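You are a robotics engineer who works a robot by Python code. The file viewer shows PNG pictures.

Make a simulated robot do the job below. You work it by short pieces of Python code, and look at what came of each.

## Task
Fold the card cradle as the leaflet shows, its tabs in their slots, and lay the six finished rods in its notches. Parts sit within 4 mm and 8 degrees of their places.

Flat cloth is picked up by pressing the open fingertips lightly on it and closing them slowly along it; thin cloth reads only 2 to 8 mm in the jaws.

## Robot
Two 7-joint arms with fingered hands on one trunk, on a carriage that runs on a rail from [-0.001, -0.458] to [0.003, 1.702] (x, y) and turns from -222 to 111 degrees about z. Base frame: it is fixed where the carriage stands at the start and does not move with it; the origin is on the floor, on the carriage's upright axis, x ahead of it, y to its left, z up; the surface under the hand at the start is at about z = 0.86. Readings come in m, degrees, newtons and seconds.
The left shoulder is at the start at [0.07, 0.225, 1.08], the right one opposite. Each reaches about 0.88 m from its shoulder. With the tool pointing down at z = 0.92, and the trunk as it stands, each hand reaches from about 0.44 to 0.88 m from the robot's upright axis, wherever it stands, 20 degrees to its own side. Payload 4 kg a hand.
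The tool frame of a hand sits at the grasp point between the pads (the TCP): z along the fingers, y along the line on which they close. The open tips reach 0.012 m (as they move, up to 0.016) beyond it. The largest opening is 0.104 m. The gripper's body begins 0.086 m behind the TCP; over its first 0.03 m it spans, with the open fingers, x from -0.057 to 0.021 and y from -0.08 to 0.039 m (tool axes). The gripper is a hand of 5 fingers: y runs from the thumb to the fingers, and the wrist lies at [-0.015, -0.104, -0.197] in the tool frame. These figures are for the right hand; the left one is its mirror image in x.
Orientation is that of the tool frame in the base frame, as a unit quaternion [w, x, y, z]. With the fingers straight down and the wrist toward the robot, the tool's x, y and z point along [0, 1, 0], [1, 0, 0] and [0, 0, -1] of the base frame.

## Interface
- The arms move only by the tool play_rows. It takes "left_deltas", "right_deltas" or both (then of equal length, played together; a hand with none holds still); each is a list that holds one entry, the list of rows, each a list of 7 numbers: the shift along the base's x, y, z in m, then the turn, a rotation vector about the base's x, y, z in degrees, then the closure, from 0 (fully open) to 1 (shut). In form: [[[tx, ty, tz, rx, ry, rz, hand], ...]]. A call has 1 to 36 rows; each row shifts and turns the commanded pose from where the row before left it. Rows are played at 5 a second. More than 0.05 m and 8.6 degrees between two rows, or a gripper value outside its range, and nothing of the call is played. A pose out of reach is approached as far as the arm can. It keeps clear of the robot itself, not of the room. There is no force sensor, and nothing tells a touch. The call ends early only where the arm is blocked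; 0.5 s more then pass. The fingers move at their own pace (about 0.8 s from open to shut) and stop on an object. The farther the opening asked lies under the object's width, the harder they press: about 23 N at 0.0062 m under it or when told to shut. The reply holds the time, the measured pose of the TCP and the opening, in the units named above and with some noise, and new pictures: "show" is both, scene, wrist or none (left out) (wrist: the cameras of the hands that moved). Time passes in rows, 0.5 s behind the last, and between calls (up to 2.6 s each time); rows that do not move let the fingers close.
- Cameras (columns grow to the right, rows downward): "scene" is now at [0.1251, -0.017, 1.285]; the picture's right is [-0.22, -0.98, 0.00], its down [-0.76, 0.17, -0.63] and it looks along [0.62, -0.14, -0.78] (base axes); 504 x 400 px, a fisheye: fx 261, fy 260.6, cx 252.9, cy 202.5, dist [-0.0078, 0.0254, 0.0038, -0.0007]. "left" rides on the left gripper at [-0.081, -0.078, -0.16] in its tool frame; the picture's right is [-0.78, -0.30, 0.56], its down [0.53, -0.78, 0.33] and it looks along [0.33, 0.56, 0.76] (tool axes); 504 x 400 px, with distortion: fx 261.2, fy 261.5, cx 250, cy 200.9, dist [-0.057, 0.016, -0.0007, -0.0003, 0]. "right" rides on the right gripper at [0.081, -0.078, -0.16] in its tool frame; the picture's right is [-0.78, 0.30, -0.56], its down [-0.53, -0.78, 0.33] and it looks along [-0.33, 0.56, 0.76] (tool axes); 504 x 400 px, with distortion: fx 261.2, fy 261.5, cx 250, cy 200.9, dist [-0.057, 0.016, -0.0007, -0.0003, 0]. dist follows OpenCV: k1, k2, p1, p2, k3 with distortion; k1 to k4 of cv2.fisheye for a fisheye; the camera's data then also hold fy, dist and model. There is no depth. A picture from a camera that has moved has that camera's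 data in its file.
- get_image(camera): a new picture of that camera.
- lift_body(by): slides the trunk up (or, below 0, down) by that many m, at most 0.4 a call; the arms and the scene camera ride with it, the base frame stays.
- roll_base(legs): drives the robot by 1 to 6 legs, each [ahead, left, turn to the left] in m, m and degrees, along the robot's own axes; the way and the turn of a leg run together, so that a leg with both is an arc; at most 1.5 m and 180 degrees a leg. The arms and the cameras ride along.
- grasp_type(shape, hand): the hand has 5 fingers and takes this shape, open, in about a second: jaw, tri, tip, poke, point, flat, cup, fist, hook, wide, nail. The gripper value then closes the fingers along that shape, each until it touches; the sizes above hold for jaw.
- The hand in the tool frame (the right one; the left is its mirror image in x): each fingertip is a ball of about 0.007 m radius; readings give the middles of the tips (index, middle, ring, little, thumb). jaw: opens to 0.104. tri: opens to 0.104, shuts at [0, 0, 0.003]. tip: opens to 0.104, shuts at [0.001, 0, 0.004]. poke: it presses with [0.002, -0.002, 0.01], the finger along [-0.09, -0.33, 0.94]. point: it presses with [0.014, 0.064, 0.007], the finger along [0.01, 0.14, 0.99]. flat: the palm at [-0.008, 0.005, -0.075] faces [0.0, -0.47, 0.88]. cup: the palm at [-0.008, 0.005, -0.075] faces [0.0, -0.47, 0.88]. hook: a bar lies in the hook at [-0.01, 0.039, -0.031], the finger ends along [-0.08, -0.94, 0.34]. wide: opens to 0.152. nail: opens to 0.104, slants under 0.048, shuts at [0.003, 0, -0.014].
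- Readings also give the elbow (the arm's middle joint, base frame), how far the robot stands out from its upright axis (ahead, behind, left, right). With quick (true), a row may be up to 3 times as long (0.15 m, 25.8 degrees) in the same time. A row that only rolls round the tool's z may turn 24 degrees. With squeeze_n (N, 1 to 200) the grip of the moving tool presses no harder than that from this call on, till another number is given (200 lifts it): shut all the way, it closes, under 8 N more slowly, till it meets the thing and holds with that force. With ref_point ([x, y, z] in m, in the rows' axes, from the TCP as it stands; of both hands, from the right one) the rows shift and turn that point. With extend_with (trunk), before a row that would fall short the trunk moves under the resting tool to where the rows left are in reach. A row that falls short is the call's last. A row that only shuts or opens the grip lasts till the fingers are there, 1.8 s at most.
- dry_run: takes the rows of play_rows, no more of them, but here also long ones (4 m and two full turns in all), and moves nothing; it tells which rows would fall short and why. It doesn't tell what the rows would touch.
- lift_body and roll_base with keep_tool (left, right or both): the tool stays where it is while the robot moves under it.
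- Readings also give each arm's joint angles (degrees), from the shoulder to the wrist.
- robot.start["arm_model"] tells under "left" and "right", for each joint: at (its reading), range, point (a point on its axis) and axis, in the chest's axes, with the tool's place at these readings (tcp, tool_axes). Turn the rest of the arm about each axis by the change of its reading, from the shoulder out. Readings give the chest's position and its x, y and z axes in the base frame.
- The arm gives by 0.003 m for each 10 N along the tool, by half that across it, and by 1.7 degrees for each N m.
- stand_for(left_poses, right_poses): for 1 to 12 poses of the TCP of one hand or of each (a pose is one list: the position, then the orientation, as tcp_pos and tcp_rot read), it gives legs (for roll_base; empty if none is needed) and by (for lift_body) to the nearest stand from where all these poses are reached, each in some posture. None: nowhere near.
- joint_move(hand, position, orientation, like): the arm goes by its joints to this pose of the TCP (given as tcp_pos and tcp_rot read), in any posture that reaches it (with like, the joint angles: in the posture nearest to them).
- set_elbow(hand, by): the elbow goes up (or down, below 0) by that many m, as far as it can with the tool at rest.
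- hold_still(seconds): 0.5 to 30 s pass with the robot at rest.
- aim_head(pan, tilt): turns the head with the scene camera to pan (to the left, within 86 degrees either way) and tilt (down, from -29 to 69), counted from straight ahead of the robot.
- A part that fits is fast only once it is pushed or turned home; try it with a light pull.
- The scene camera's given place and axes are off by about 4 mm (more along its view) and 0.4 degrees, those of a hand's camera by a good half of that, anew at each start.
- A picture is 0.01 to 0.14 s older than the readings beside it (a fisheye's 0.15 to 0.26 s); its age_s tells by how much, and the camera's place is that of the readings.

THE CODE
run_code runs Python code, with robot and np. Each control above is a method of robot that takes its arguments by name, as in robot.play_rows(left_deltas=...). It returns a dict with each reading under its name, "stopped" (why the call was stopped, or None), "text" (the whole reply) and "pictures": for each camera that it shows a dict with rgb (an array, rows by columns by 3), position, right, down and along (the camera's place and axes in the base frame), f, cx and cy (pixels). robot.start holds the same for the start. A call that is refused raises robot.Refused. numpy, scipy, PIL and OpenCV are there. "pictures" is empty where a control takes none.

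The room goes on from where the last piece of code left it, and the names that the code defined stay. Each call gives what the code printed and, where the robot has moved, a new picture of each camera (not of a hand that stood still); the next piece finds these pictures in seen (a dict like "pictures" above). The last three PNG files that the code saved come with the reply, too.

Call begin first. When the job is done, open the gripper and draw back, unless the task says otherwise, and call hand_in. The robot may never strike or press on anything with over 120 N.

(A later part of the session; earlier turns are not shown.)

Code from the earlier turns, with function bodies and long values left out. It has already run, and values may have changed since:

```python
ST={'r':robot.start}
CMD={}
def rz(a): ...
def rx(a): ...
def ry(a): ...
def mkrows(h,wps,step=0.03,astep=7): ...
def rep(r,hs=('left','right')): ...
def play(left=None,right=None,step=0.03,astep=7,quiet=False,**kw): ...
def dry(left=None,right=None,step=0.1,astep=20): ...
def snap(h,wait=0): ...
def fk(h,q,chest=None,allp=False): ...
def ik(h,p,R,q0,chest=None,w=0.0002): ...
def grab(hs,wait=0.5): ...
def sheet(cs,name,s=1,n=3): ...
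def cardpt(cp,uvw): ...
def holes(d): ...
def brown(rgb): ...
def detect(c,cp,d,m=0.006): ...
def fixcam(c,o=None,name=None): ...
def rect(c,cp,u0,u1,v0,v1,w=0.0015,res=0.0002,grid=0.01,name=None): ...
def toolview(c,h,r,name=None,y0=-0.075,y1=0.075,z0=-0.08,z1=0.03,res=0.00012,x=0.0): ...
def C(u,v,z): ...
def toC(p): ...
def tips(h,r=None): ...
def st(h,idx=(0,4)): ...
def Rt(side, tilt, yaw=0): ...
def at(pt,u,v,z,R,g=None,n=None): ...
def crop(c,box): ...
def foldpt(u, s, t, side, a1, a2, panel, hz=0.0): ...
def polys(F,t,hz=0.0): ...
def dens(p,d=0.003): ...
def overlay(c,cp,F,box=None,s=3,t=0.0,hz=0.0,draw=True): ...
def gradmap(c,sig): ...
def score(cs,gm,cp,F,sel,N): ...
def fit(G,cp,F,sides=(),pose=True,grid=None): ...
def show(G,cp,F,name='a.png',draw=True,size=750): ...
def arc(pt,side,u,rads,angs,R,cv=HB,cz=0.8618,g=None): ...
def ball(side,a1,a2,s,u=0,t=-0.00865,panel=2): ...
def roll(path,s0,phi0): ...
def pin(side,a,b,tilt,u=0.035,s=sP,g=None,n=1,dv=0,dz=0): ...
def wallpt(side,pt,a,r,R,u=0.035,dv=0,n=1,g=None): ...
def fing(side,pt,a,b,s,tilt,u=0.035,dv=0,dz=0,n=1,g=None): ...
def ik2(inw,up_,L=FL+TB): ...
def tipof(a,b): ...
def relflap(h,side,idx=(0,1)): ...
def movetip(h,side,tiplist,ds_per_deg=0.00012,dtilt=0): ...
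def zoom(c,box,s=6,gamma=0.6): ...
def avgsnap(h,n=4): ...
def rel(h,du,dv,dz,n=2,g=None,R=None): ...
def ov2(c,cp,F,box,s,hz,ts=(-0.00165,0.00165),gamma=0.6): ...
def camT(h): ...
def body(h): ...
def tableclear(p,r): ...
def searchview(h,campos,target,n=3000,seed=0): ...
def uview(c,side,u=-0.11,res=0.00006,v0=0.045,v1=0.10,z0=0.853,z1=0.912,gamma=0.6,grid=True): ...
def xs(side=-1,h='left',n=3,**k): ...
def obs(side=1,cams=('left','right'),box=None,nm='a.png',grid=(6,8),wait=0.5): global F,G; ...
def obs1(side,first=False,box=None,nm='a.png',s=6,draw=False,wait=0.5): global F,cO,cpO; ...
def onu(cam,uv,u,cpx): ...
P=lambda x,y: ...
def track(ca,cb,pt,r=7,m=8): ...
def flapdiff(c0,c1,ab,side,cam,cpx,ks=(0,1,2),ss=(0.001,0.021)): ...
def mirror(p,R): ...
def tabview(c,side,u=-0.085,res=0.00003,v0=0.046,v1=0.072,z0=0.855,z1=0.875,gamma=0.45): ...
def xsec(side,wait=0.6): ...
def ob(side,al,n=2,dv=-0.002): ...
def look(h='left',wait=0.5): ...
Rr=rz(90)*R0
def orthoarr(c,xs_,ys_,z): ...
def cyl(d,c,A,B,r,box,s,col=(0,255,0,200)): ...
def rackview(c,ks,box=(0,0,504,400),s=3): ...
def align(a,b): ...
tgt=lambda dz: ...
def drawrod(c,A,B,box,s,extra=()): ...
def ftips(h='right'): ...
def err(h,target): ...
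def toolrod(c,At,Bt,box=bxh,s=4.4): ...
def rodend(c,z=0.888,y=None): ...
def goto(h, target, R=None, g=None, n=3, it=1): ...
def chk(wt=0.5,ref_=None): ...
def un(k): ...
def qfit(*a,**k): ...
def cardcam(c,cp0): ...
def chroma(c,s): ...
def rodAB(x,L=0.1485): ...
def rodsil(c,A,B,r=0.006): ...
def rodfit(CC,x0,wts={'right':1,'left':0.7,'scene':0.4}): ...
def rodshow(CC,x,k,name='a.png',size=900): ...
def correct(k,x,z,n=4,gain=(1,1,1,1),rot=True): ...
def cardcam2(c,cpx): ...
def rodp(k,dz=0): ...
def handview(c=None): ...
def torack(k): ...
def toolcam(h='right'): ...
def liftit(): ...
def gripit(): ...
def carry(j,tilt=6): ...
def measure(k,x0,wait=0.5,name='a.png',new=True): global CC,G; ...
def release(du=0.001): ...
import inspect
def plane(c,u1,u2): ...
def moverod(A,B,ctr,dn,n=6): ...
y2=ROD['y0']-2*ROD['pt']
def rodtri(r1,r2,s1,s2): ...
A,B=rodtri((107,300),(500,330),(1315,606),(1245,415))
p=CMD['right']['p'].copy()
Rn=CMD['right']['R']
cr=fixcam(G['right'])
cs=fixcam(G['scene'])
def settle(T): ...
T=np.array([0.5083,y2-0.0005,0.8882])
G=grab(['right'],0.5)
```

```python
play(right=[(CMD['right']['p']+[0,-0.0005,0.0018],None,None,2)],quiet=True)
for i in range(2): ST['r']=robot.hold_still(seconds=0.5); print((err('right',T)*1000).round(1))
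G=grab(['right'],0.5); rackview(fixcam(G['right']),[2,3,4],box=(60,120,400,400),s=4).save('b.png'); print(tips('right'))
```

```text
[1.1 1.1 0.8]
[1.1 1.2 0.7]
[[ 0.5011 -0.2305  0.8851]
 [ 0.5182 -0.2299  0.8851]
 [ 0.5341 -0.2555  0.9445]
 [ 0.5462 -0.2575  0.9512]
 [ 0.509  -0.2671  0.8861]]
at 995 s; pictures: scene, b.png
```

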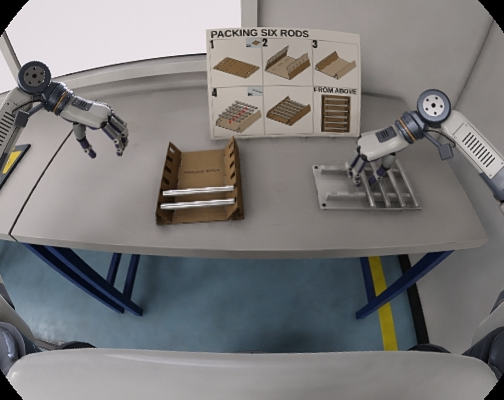

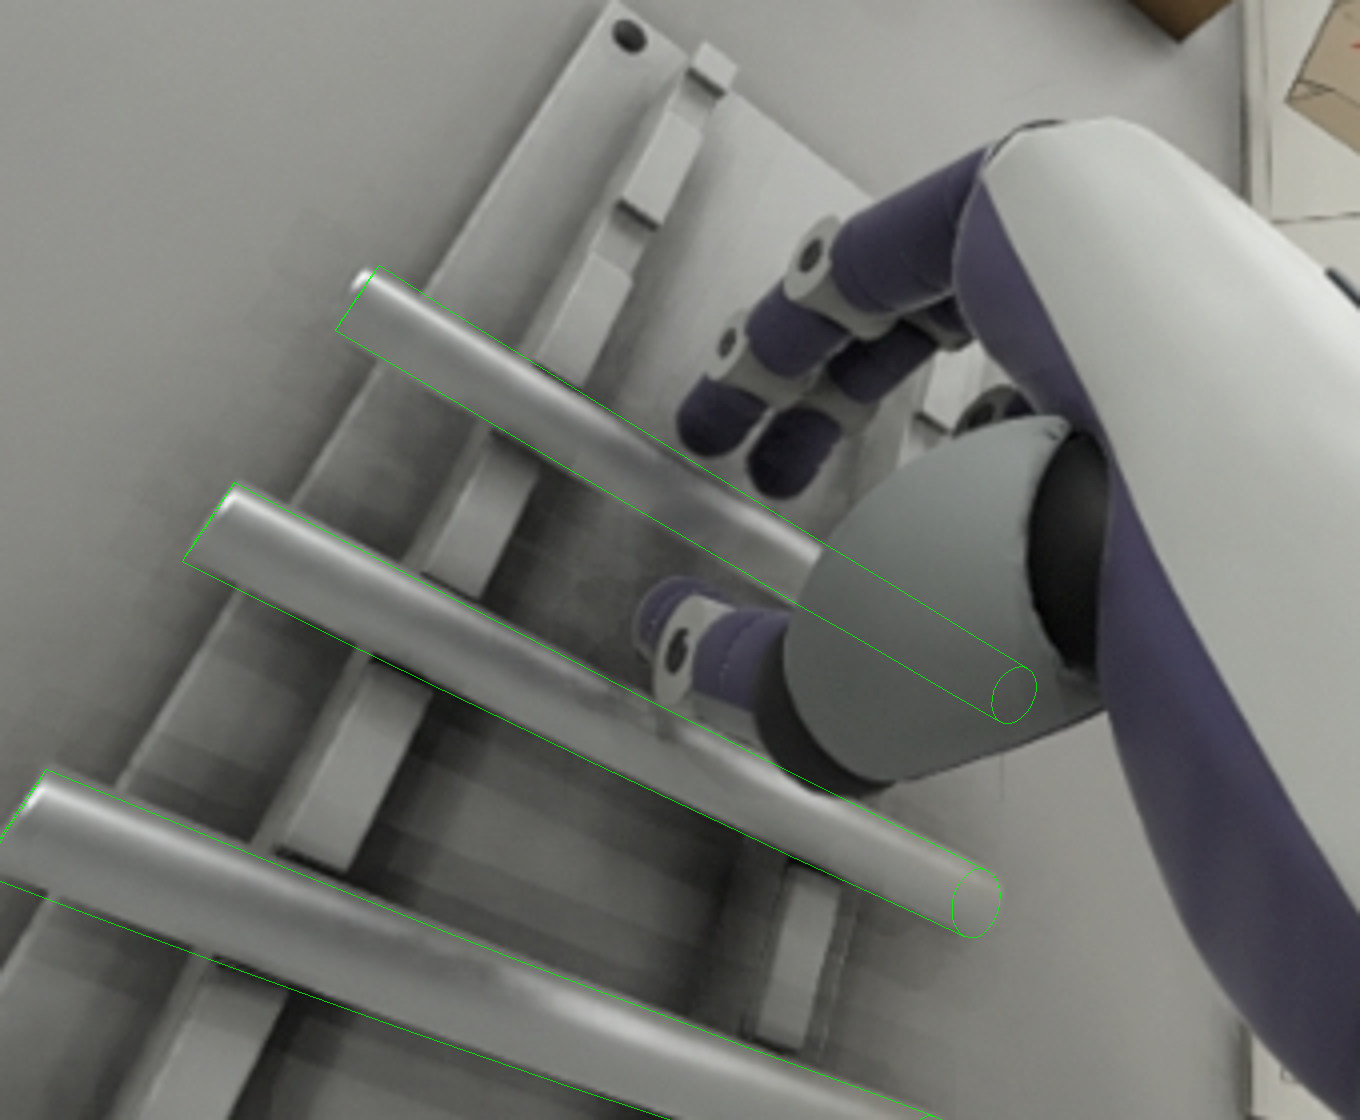

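```python
p=CMD['right']['p'].copy(); play(right=[(p+[-0.0005,-0.0005,0],None,1.0,1),(p+[-0.0005,-0.0005,0],None,1.0,2)],squeeze_n=5,quiet=True)
print('shut',ftips(),ST['r']['right_gripper_width'],ST['r']['right_tcp_pos']); c0=toolcam()
p=CMD['right']['p'].copy()
play(right=[(p+[0,0,0.004],None,None,2)],quiet=True); a=toolcam(); print(ftips(),ST['r']['right_gripper_width'],ST['r']['right_tcp_pos'])
ST['r']=robot.hold_still(seconds=8); b=toolcam(); print(ftips(),ST['r']['right_gripper_width'],[track(a,b,pt,r=5,m=7).tolist() for pt in((156,187),(255,249),(236,226))],[track(c0,b,pt,r=5,m=7).tolist() for pt in((156,187),(255,249),(236,226))])
sheet([handview(c0),handview(a),handview(b)],'a.png',n=2)
```

```text
shut [[7.3, 10.1, 4.5], [-9.0, 10.6, 3.7], [-0.2, -12.4, 1.5]] 0.008 [0.5084, -0.2489, 0.889]
[[8.1, 9.4, 4.0], [-8.3, 9.1, 3.7], [0.5, -12.5, 2.8]] 0.0079 [0.5067, -0.2508, 0.8925]
[[8.1, 9.4, 4.0], [-8.3, 9.1, 3.7], [0.5, -12.5, 2.8]] 0.0082 [[-0.375, 1.5], [-0.25, 0.125], [0.25, 0.375]] [[-0.875, 2.625], [-0.5, 0.75], [0.25, 0.625]]
at 1005 s; pictures: scene, right, a.png
```

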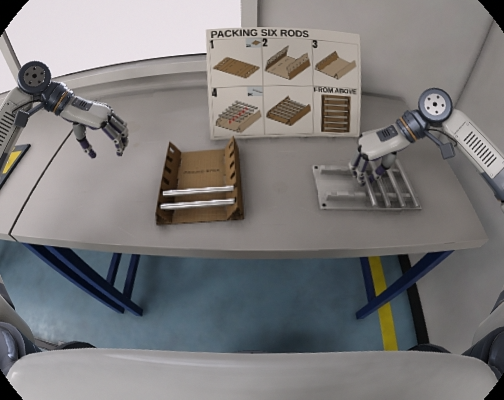

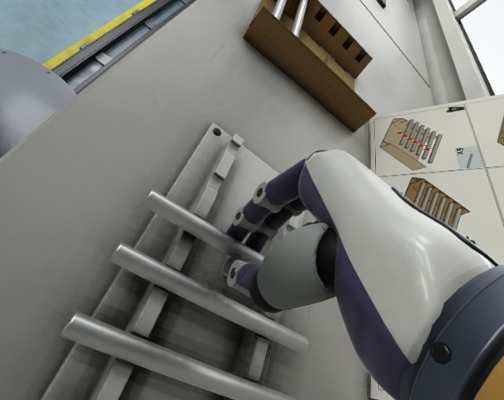

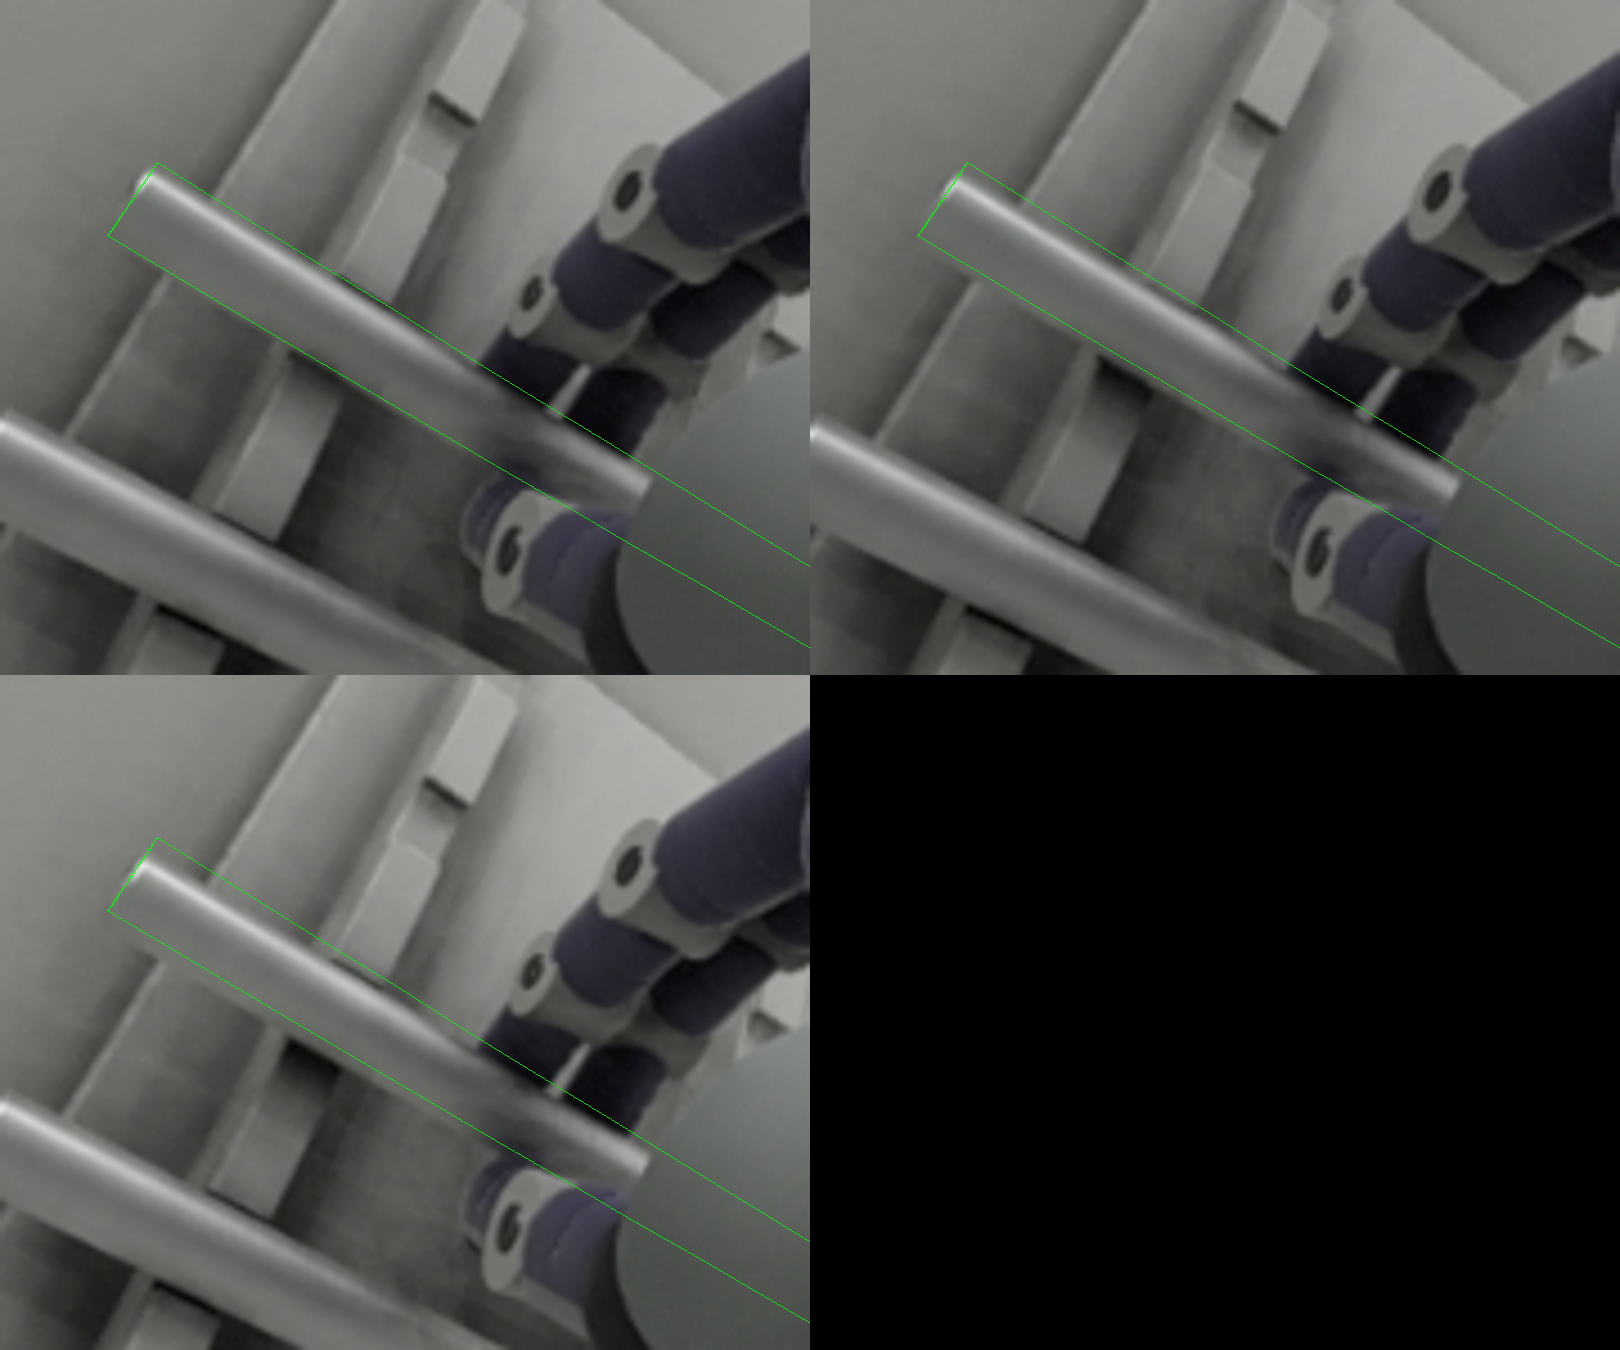

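```python
play(right=[(p+[0,0,0.009],None,None,2)],quiet=True); a=toolcam(); print(ftips(),ST['r']['right_gripper_width'],ST['r']['right_tcp_pos'],[track(b,a,pt,r=5,m=7).tolist() for pt in((154,191),(255,249),(236,226))])
for i in range(3):
    ST['r']=robot.hold_still(seconds=4); b2=toolcam(); print(ftips(),ST['r']['right_gripper_width'],[track(a,b2,pt,r=5,m=7).tolist() for pt in((154,191),(255,249),(236,226))])
sheet([handview(a),handview(b2)],'a.png',n=2)
```

```text
[[8.1, 9.4, 4.0], [-8.3, 9.1, 3.7], [0.5, -12.5, 2.8]] 0.0082 [0.5081, -0.2503, 0.8966] [[0.0, 0.0], [0.0, 0.0], [0.0, 0.0]]
[[8.1, 9.4, 4.0], [-8.3, 9.1, 3.7], [0.5, -12.5, 2.8]] 0.0082 [[0.0, 0.0], [0.0, 0.0], [0.0, 0.0]]
[[8.1, 9.4, 4.0], [-8.3, 9.1, 3.7], [0.5, -12.5, 2.8]] 0.0082 [[0.0, 0.0], [0.0, 0.0], [0.0, 0.0]]
[[8.1, 9.4, 4.0], [-8.3, 9.1, 3.7], [0.5, -12.5, 2.8]] 0.0082 [[0.0, 0.0], [0.0, 0.0], [0.0, 0.0]]
at 1018 s; pictures: scene, right, a.png
```

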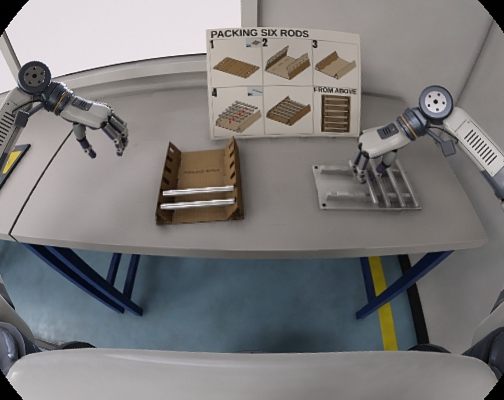

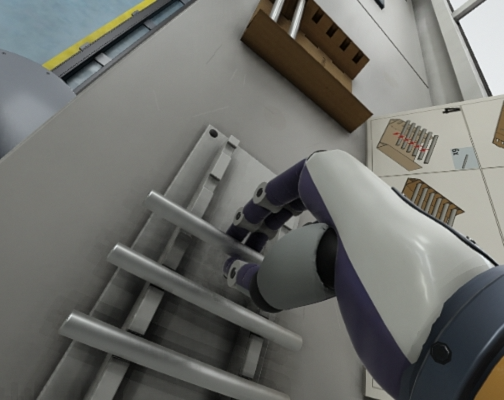

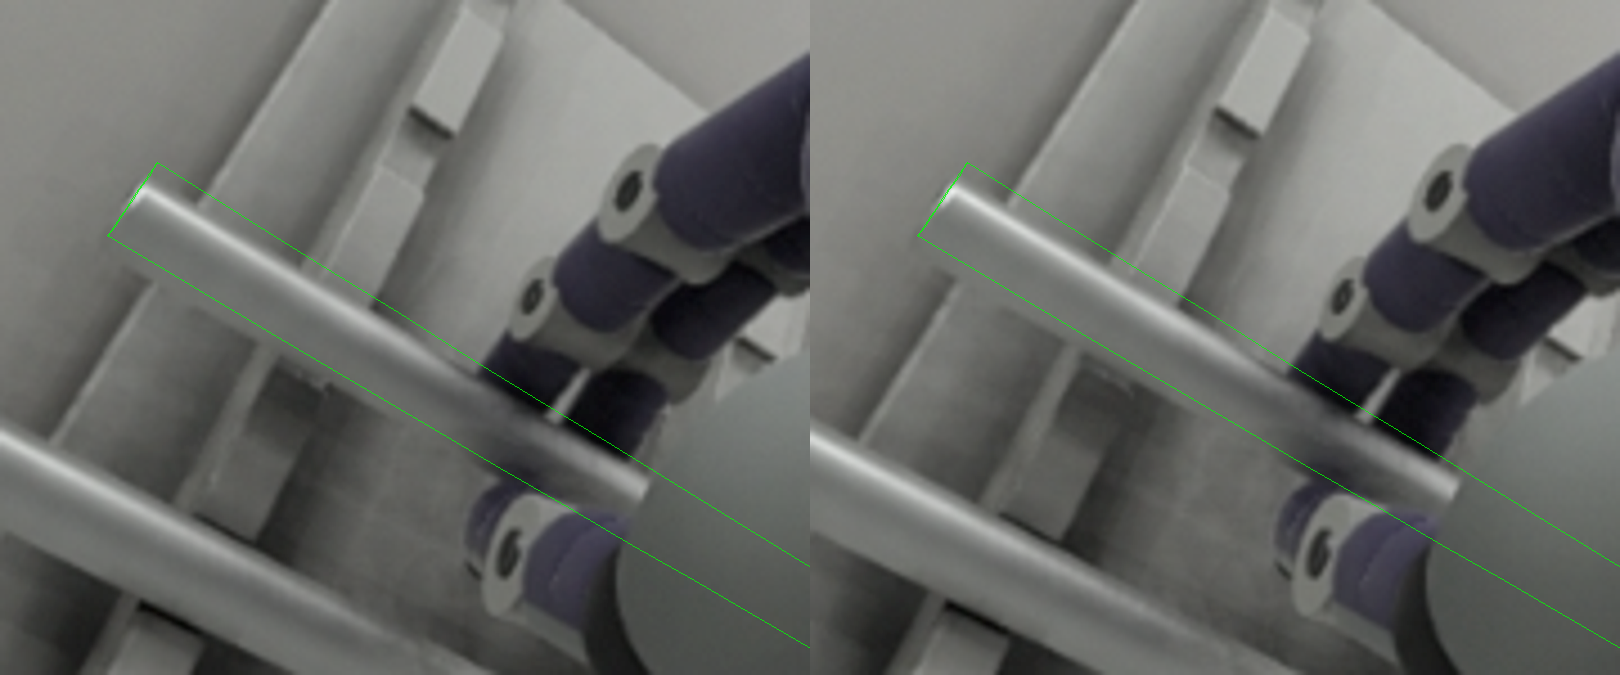

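```python
x=carry(2)
```

```text
[94.8, 4.4, -87.6, 95.7, 64.2, -89.5, 85.1]
cp {'right': [519.2, 122.2, 5.8], 'left': [518.0, 119.7, 5.8]}
rod du,v,z,yaw,pitch [ -2.1  -2.9 922.6   1.8  -0.3] Lend [ -4.4  71.3 922.2] Rend [  0.2 -77.1 922.9] tcp [-19.5  -2.5 920.3] [[8.1, 9.4, 4.0], [-8.3, 9.1, 3.7], [0.5, -12.5, 2.8]] 0.0082
at 1025 s; pictures: scene, right, left, a.png
```

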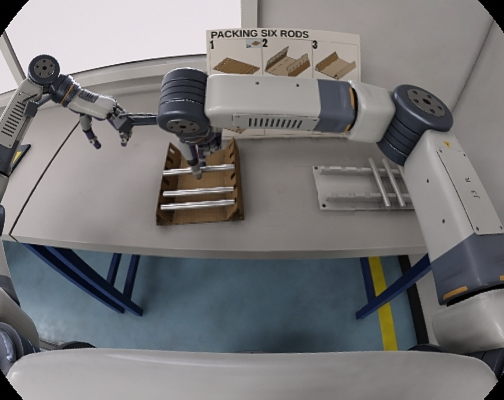

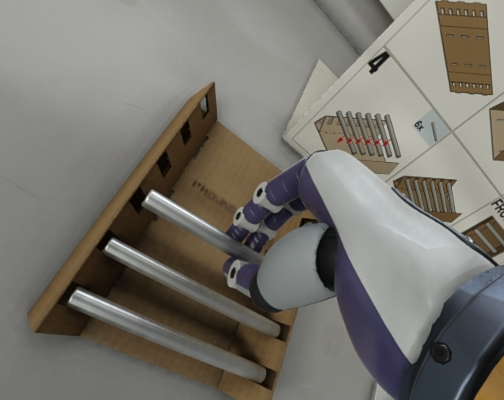

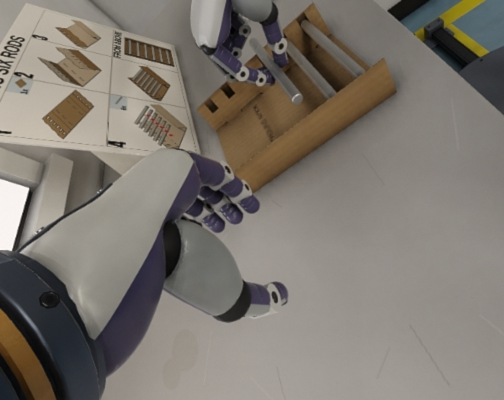

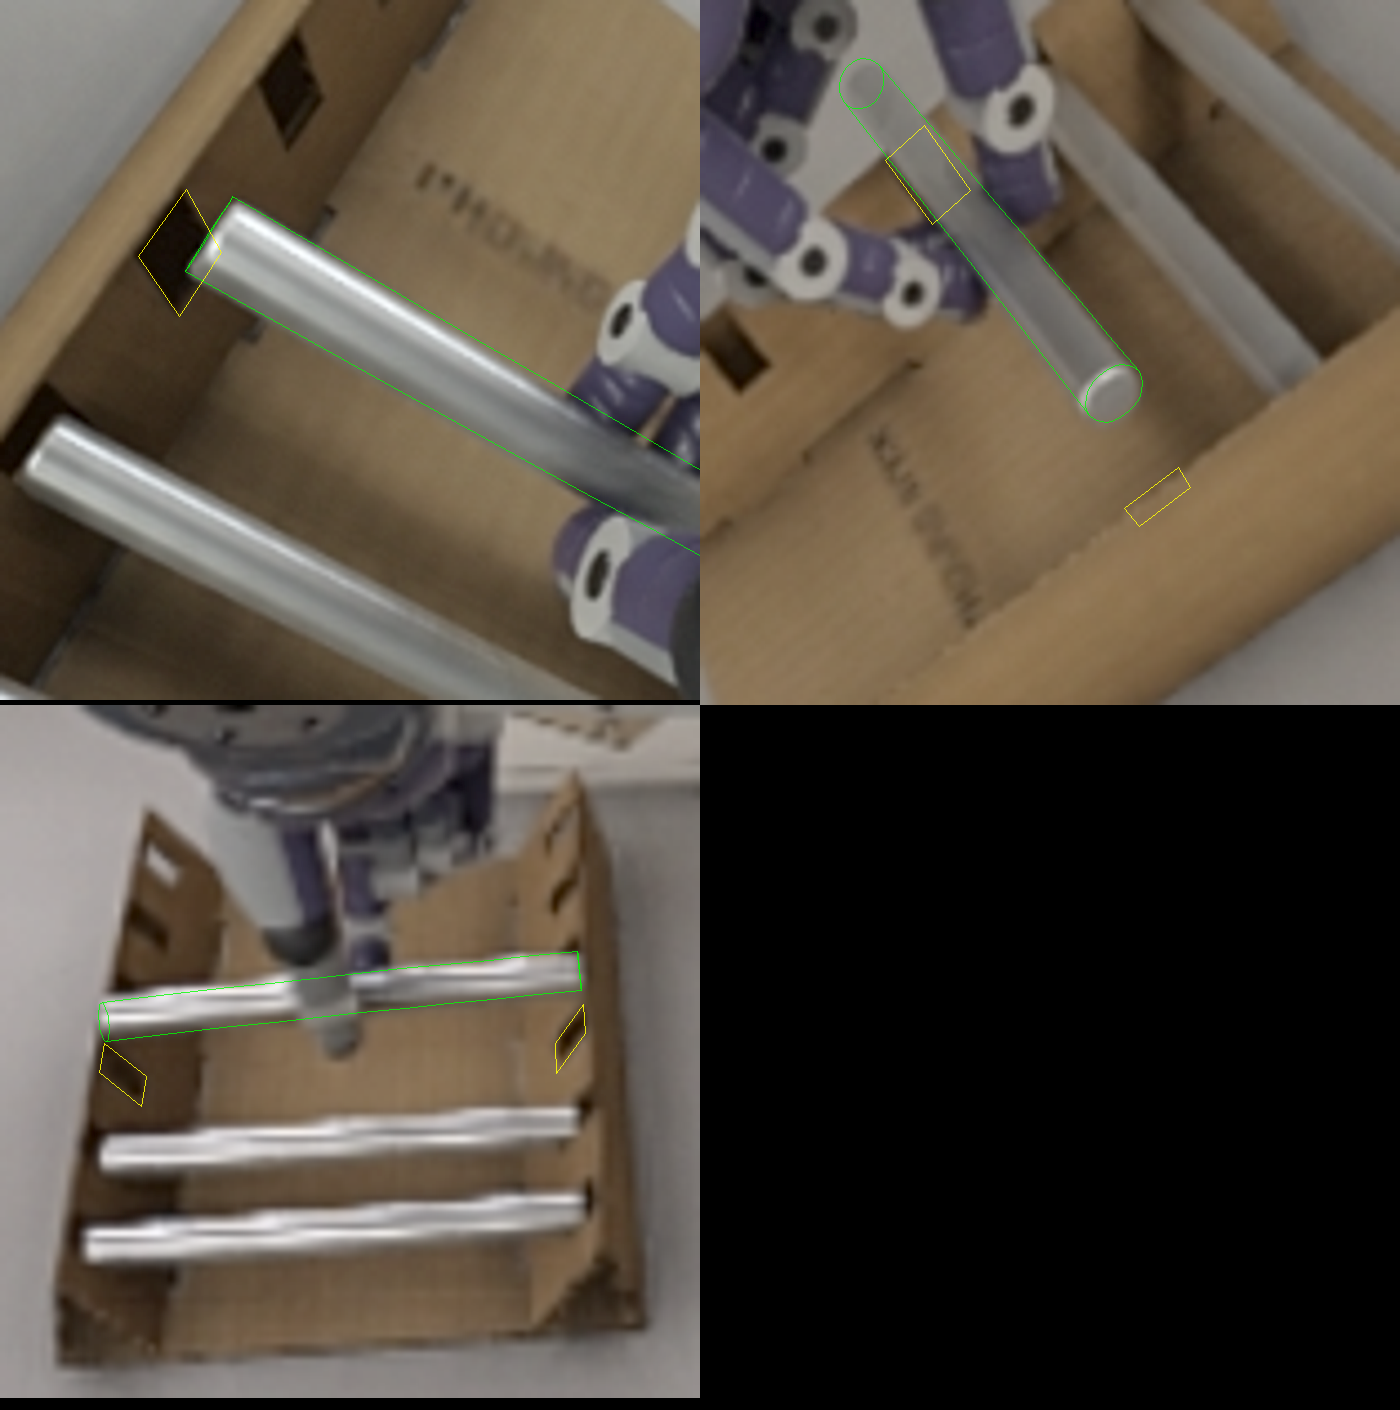

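```python
x0=correct(2,x,0.906,gain=(1,1,1,0.4)); x=measure(2,x0)
```

```text
cp {'right': [520.9, 122.2, 5.6], 'left': [518.2, 119.6, 6.1]}
rod du,v,z,yaw,pitch [ -1.2  -0.9 905.6  -0.3   0.2] Lend [ -0.8  73.3 905.8] Rend [ -1.5 -75.2 905.4] tcp [-17.7  -0.3 903.9] [[8.1, 9.4, 4.0], [-8.3, 9.1, 3.7], [0.5, -12.5, 2.8]] 0.0082
at 1026 s; pictures: scene, right, a.png
```

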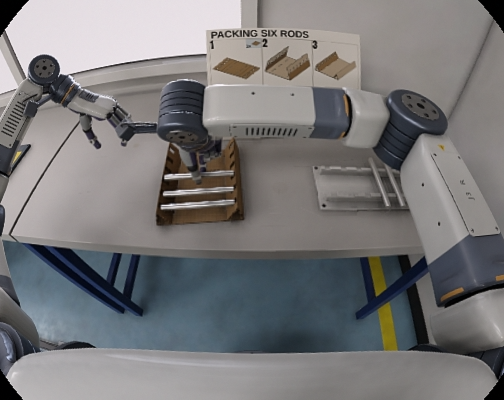

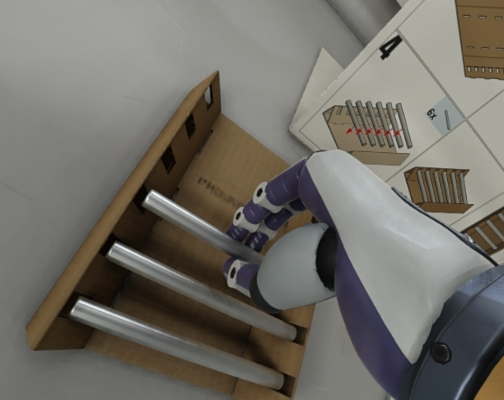

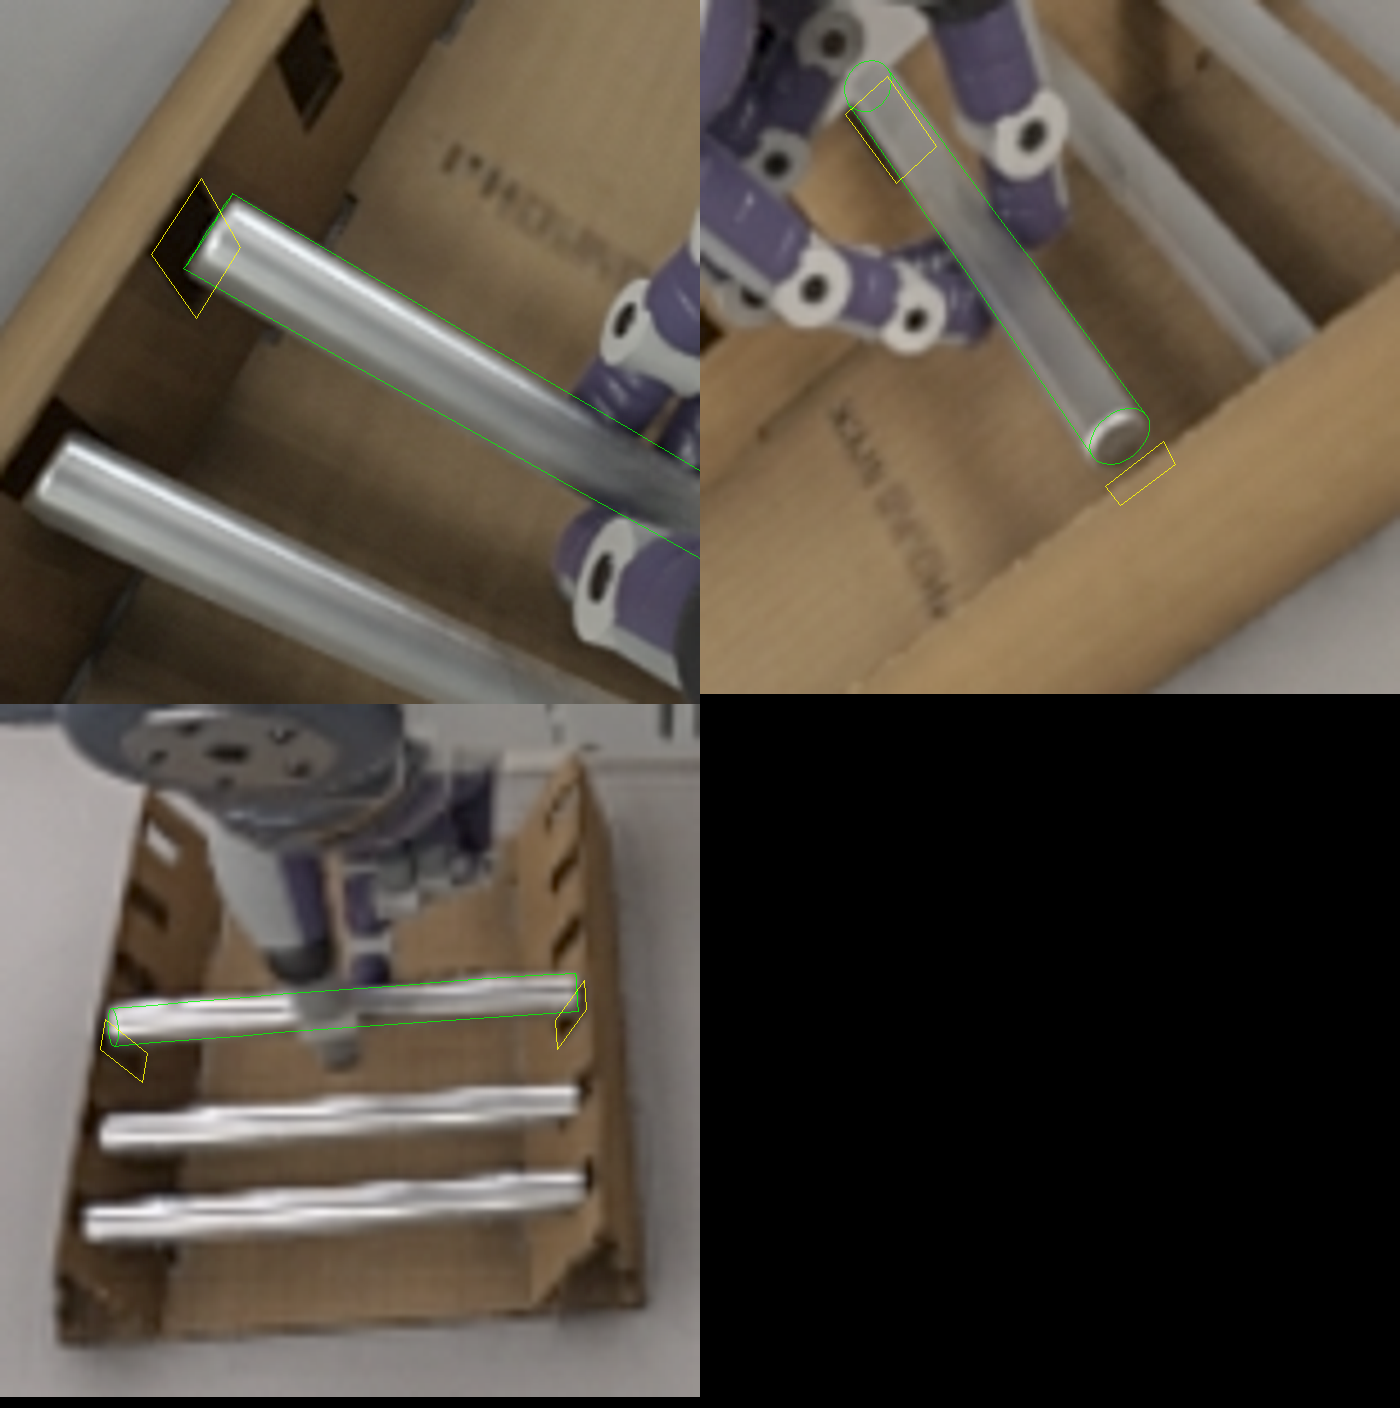

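```python
x0=correct(2,x,0.893,n=6,gain=(0.8,0.8,0.5,0)); x=measure(2,x0)
```

```text
cp {'right': [518.6, 121.9, 5.5], 'left': [517.4, 120.9, 5.8]}
rod du,v,z,yaw,pitch [ -0.4  -1.  895.    1.2   2.1] Lend [ -1.9  73.2 897.7] Rend [  1.1 -75.2 892.2] tcp [-18.6   1.3 891.8] [[7.7, 7.6, 3.4], [-8.3, 9.1, 3.7], [0.5, -12.5, 2.8]] 0.0082
at 1028 s; pictures: scene, right, a.png
```

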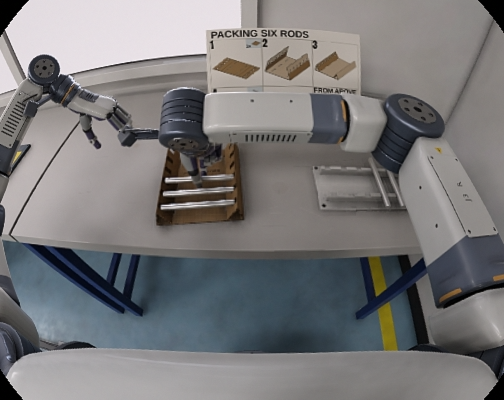

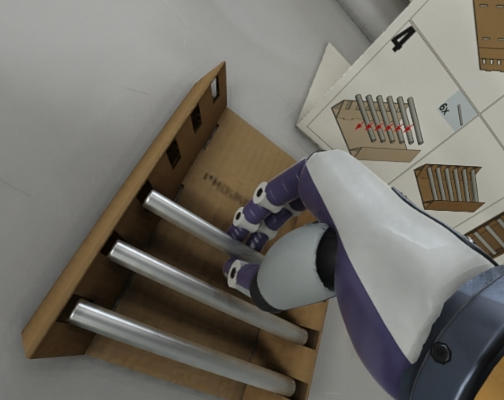

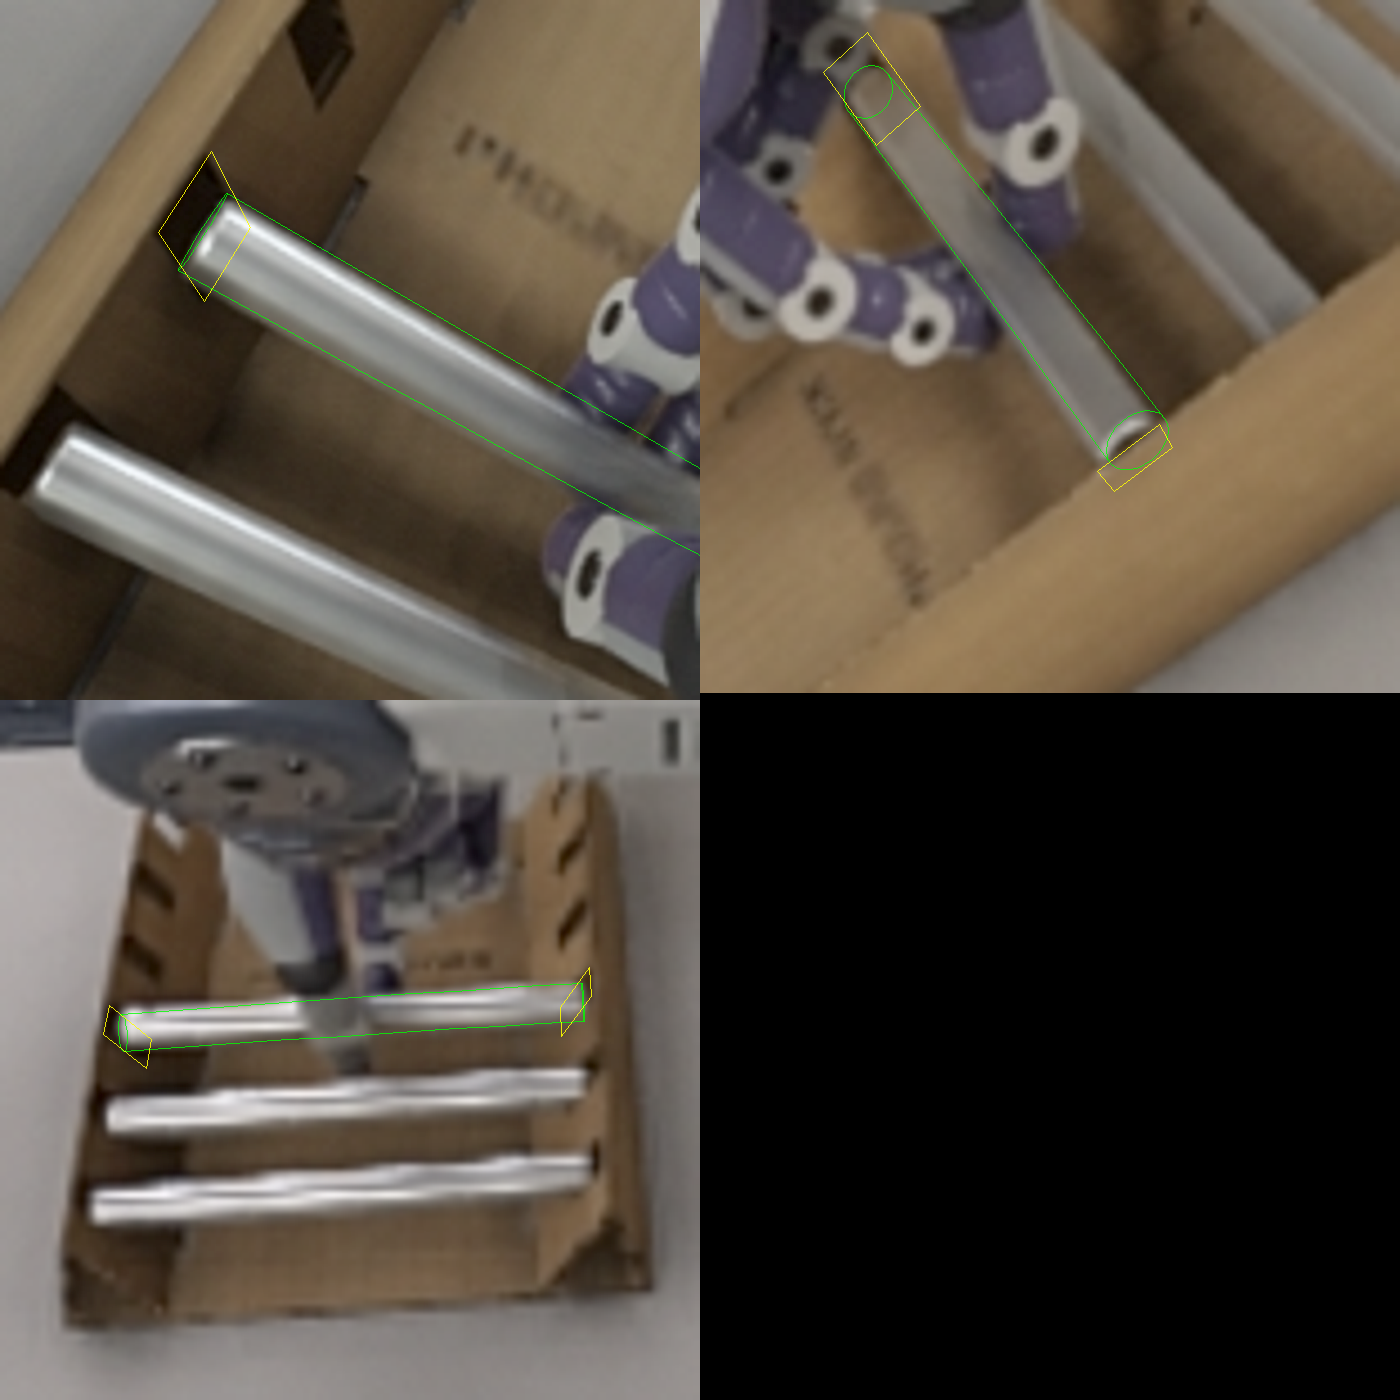

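```python
play(right=[rel('right',0,0.0007,-0.0015,n=2)],quiet=True); print(ftips())
release(); x=measure(2,[un(2)*1000,0,891,0,0])
```

```text
[[7.8, 8.6, 3.7], [-8.3, 9.1, 3.7], [0.5, -12.5, 2.8]]
cp {'right': [520.6, 122.2, 5.6], 'left': [518.3, 119.3, 6.2]}
rod du,v,z,yaw,pitch [ -0.1   0.2 893.4   0.3   1.9] Lend [ -0.5  74.4 895.8] Rend [  0.3 -74.  890.9] tcp [-15.1   2.  951.3] [[7.4, 18.0, 3.5], [-9.4, 17.5, 3.9], [-0.4, -19.1, 2.8]] 0.0227
at 1034 s; pictures: scene, right, a.png
```

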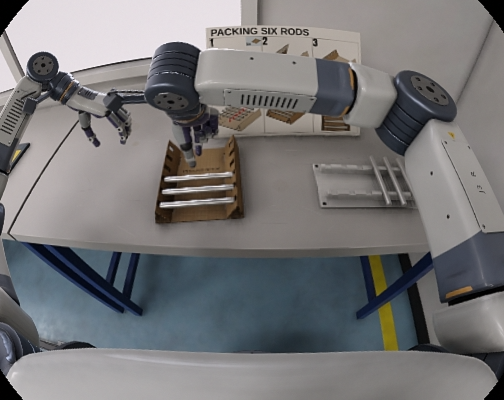

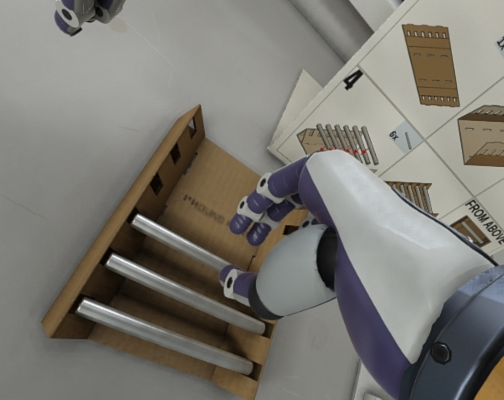

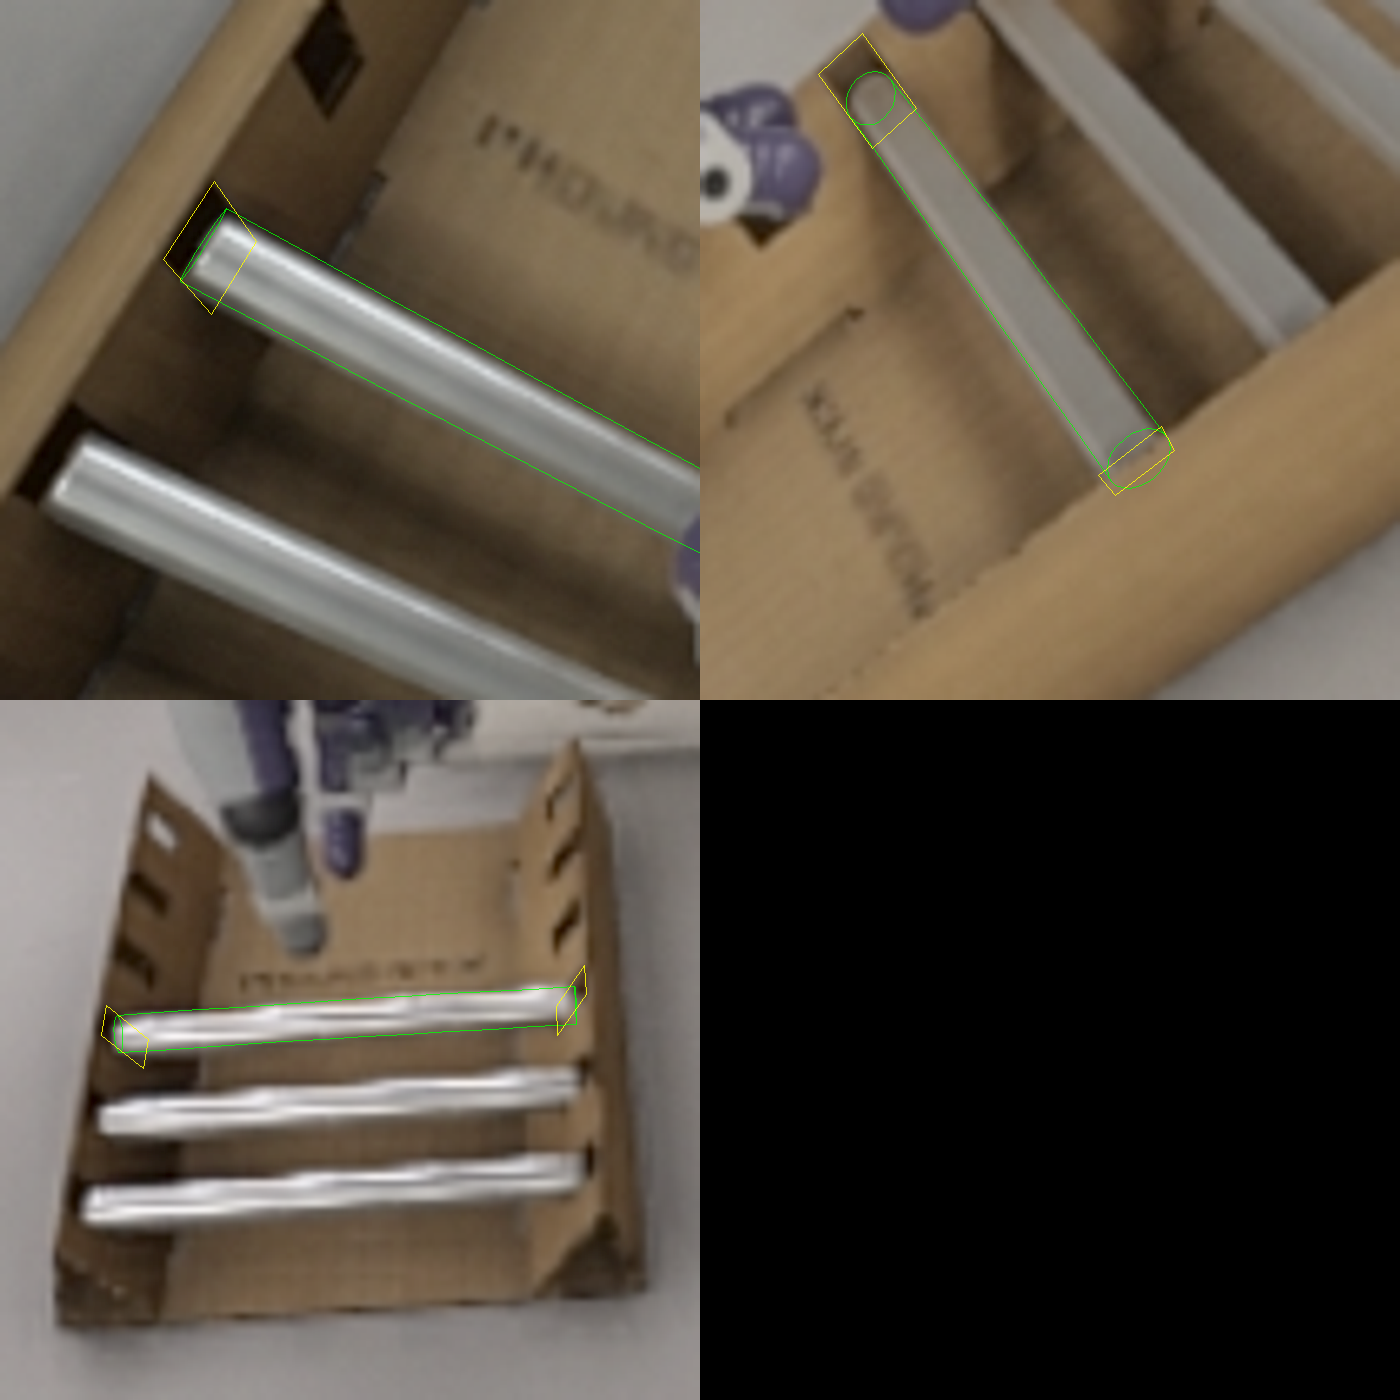

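```python
for j in (0,1,2): x=measure(j,[un(j)*1000,0,890,0,0],new=False,name='b.png')
sheet([zoom(G['right'],(40,170,200,340),5,0.7),zoom(G['left'],(240,0,400,140),5,0.7)],'b.png',n=2)
```

```text
cp {'right': [520.6, 122.2, 5.6], 'left': [518.3, 119.3, 6.2]}
rod du,v,z,yaw,pitch [  0.4   0.6 893.2   0.2   1.3] Lend [  0.1  74.8 894.9] Rend [  0.7 -73.6 891.5] tcp [-15.1   2.  951.3] [[7.4, 18.0, 3.5], [-9.4, 17.5, 3.9], [-0.4, -19.1, 2.8]] 0.0227
cp {'right': [520.6, 122.2, 5.6], 'left': [518.3, 119.3, 6.2]}
rod du,v,z,yaw,pitch [ -0.5   0.2 893.6   0.2   1.6] Lend [ -0.7  74.4 895.7] Rend [ -0.3 -74.  891.5] tcp [-15.1   2.  951.3] [[7.4, 18.0, 3.5], [-9.4, 17.5, 3.9], [-0.4, -19.1, 2.8]] 0.0227
cp {'right': [520.6, 122.2, 5.6], 'left': [518.3, 119.3, 6.2]}
rod du,v,z,yaw,pitch [ -0.1   0.2 893.4   0.3   1.9] Lend [ -0.5  74.4 895.8] Rend [  0.3 -74.  890.9] tcp [-15.1   2.  951.3] [[7.4, 18.0, 3.5], [-9.4, 17.5, 3.9], [-0.4, -19.1, 2.8]] 0.0227
at 1034 s; pictures: b.png
```

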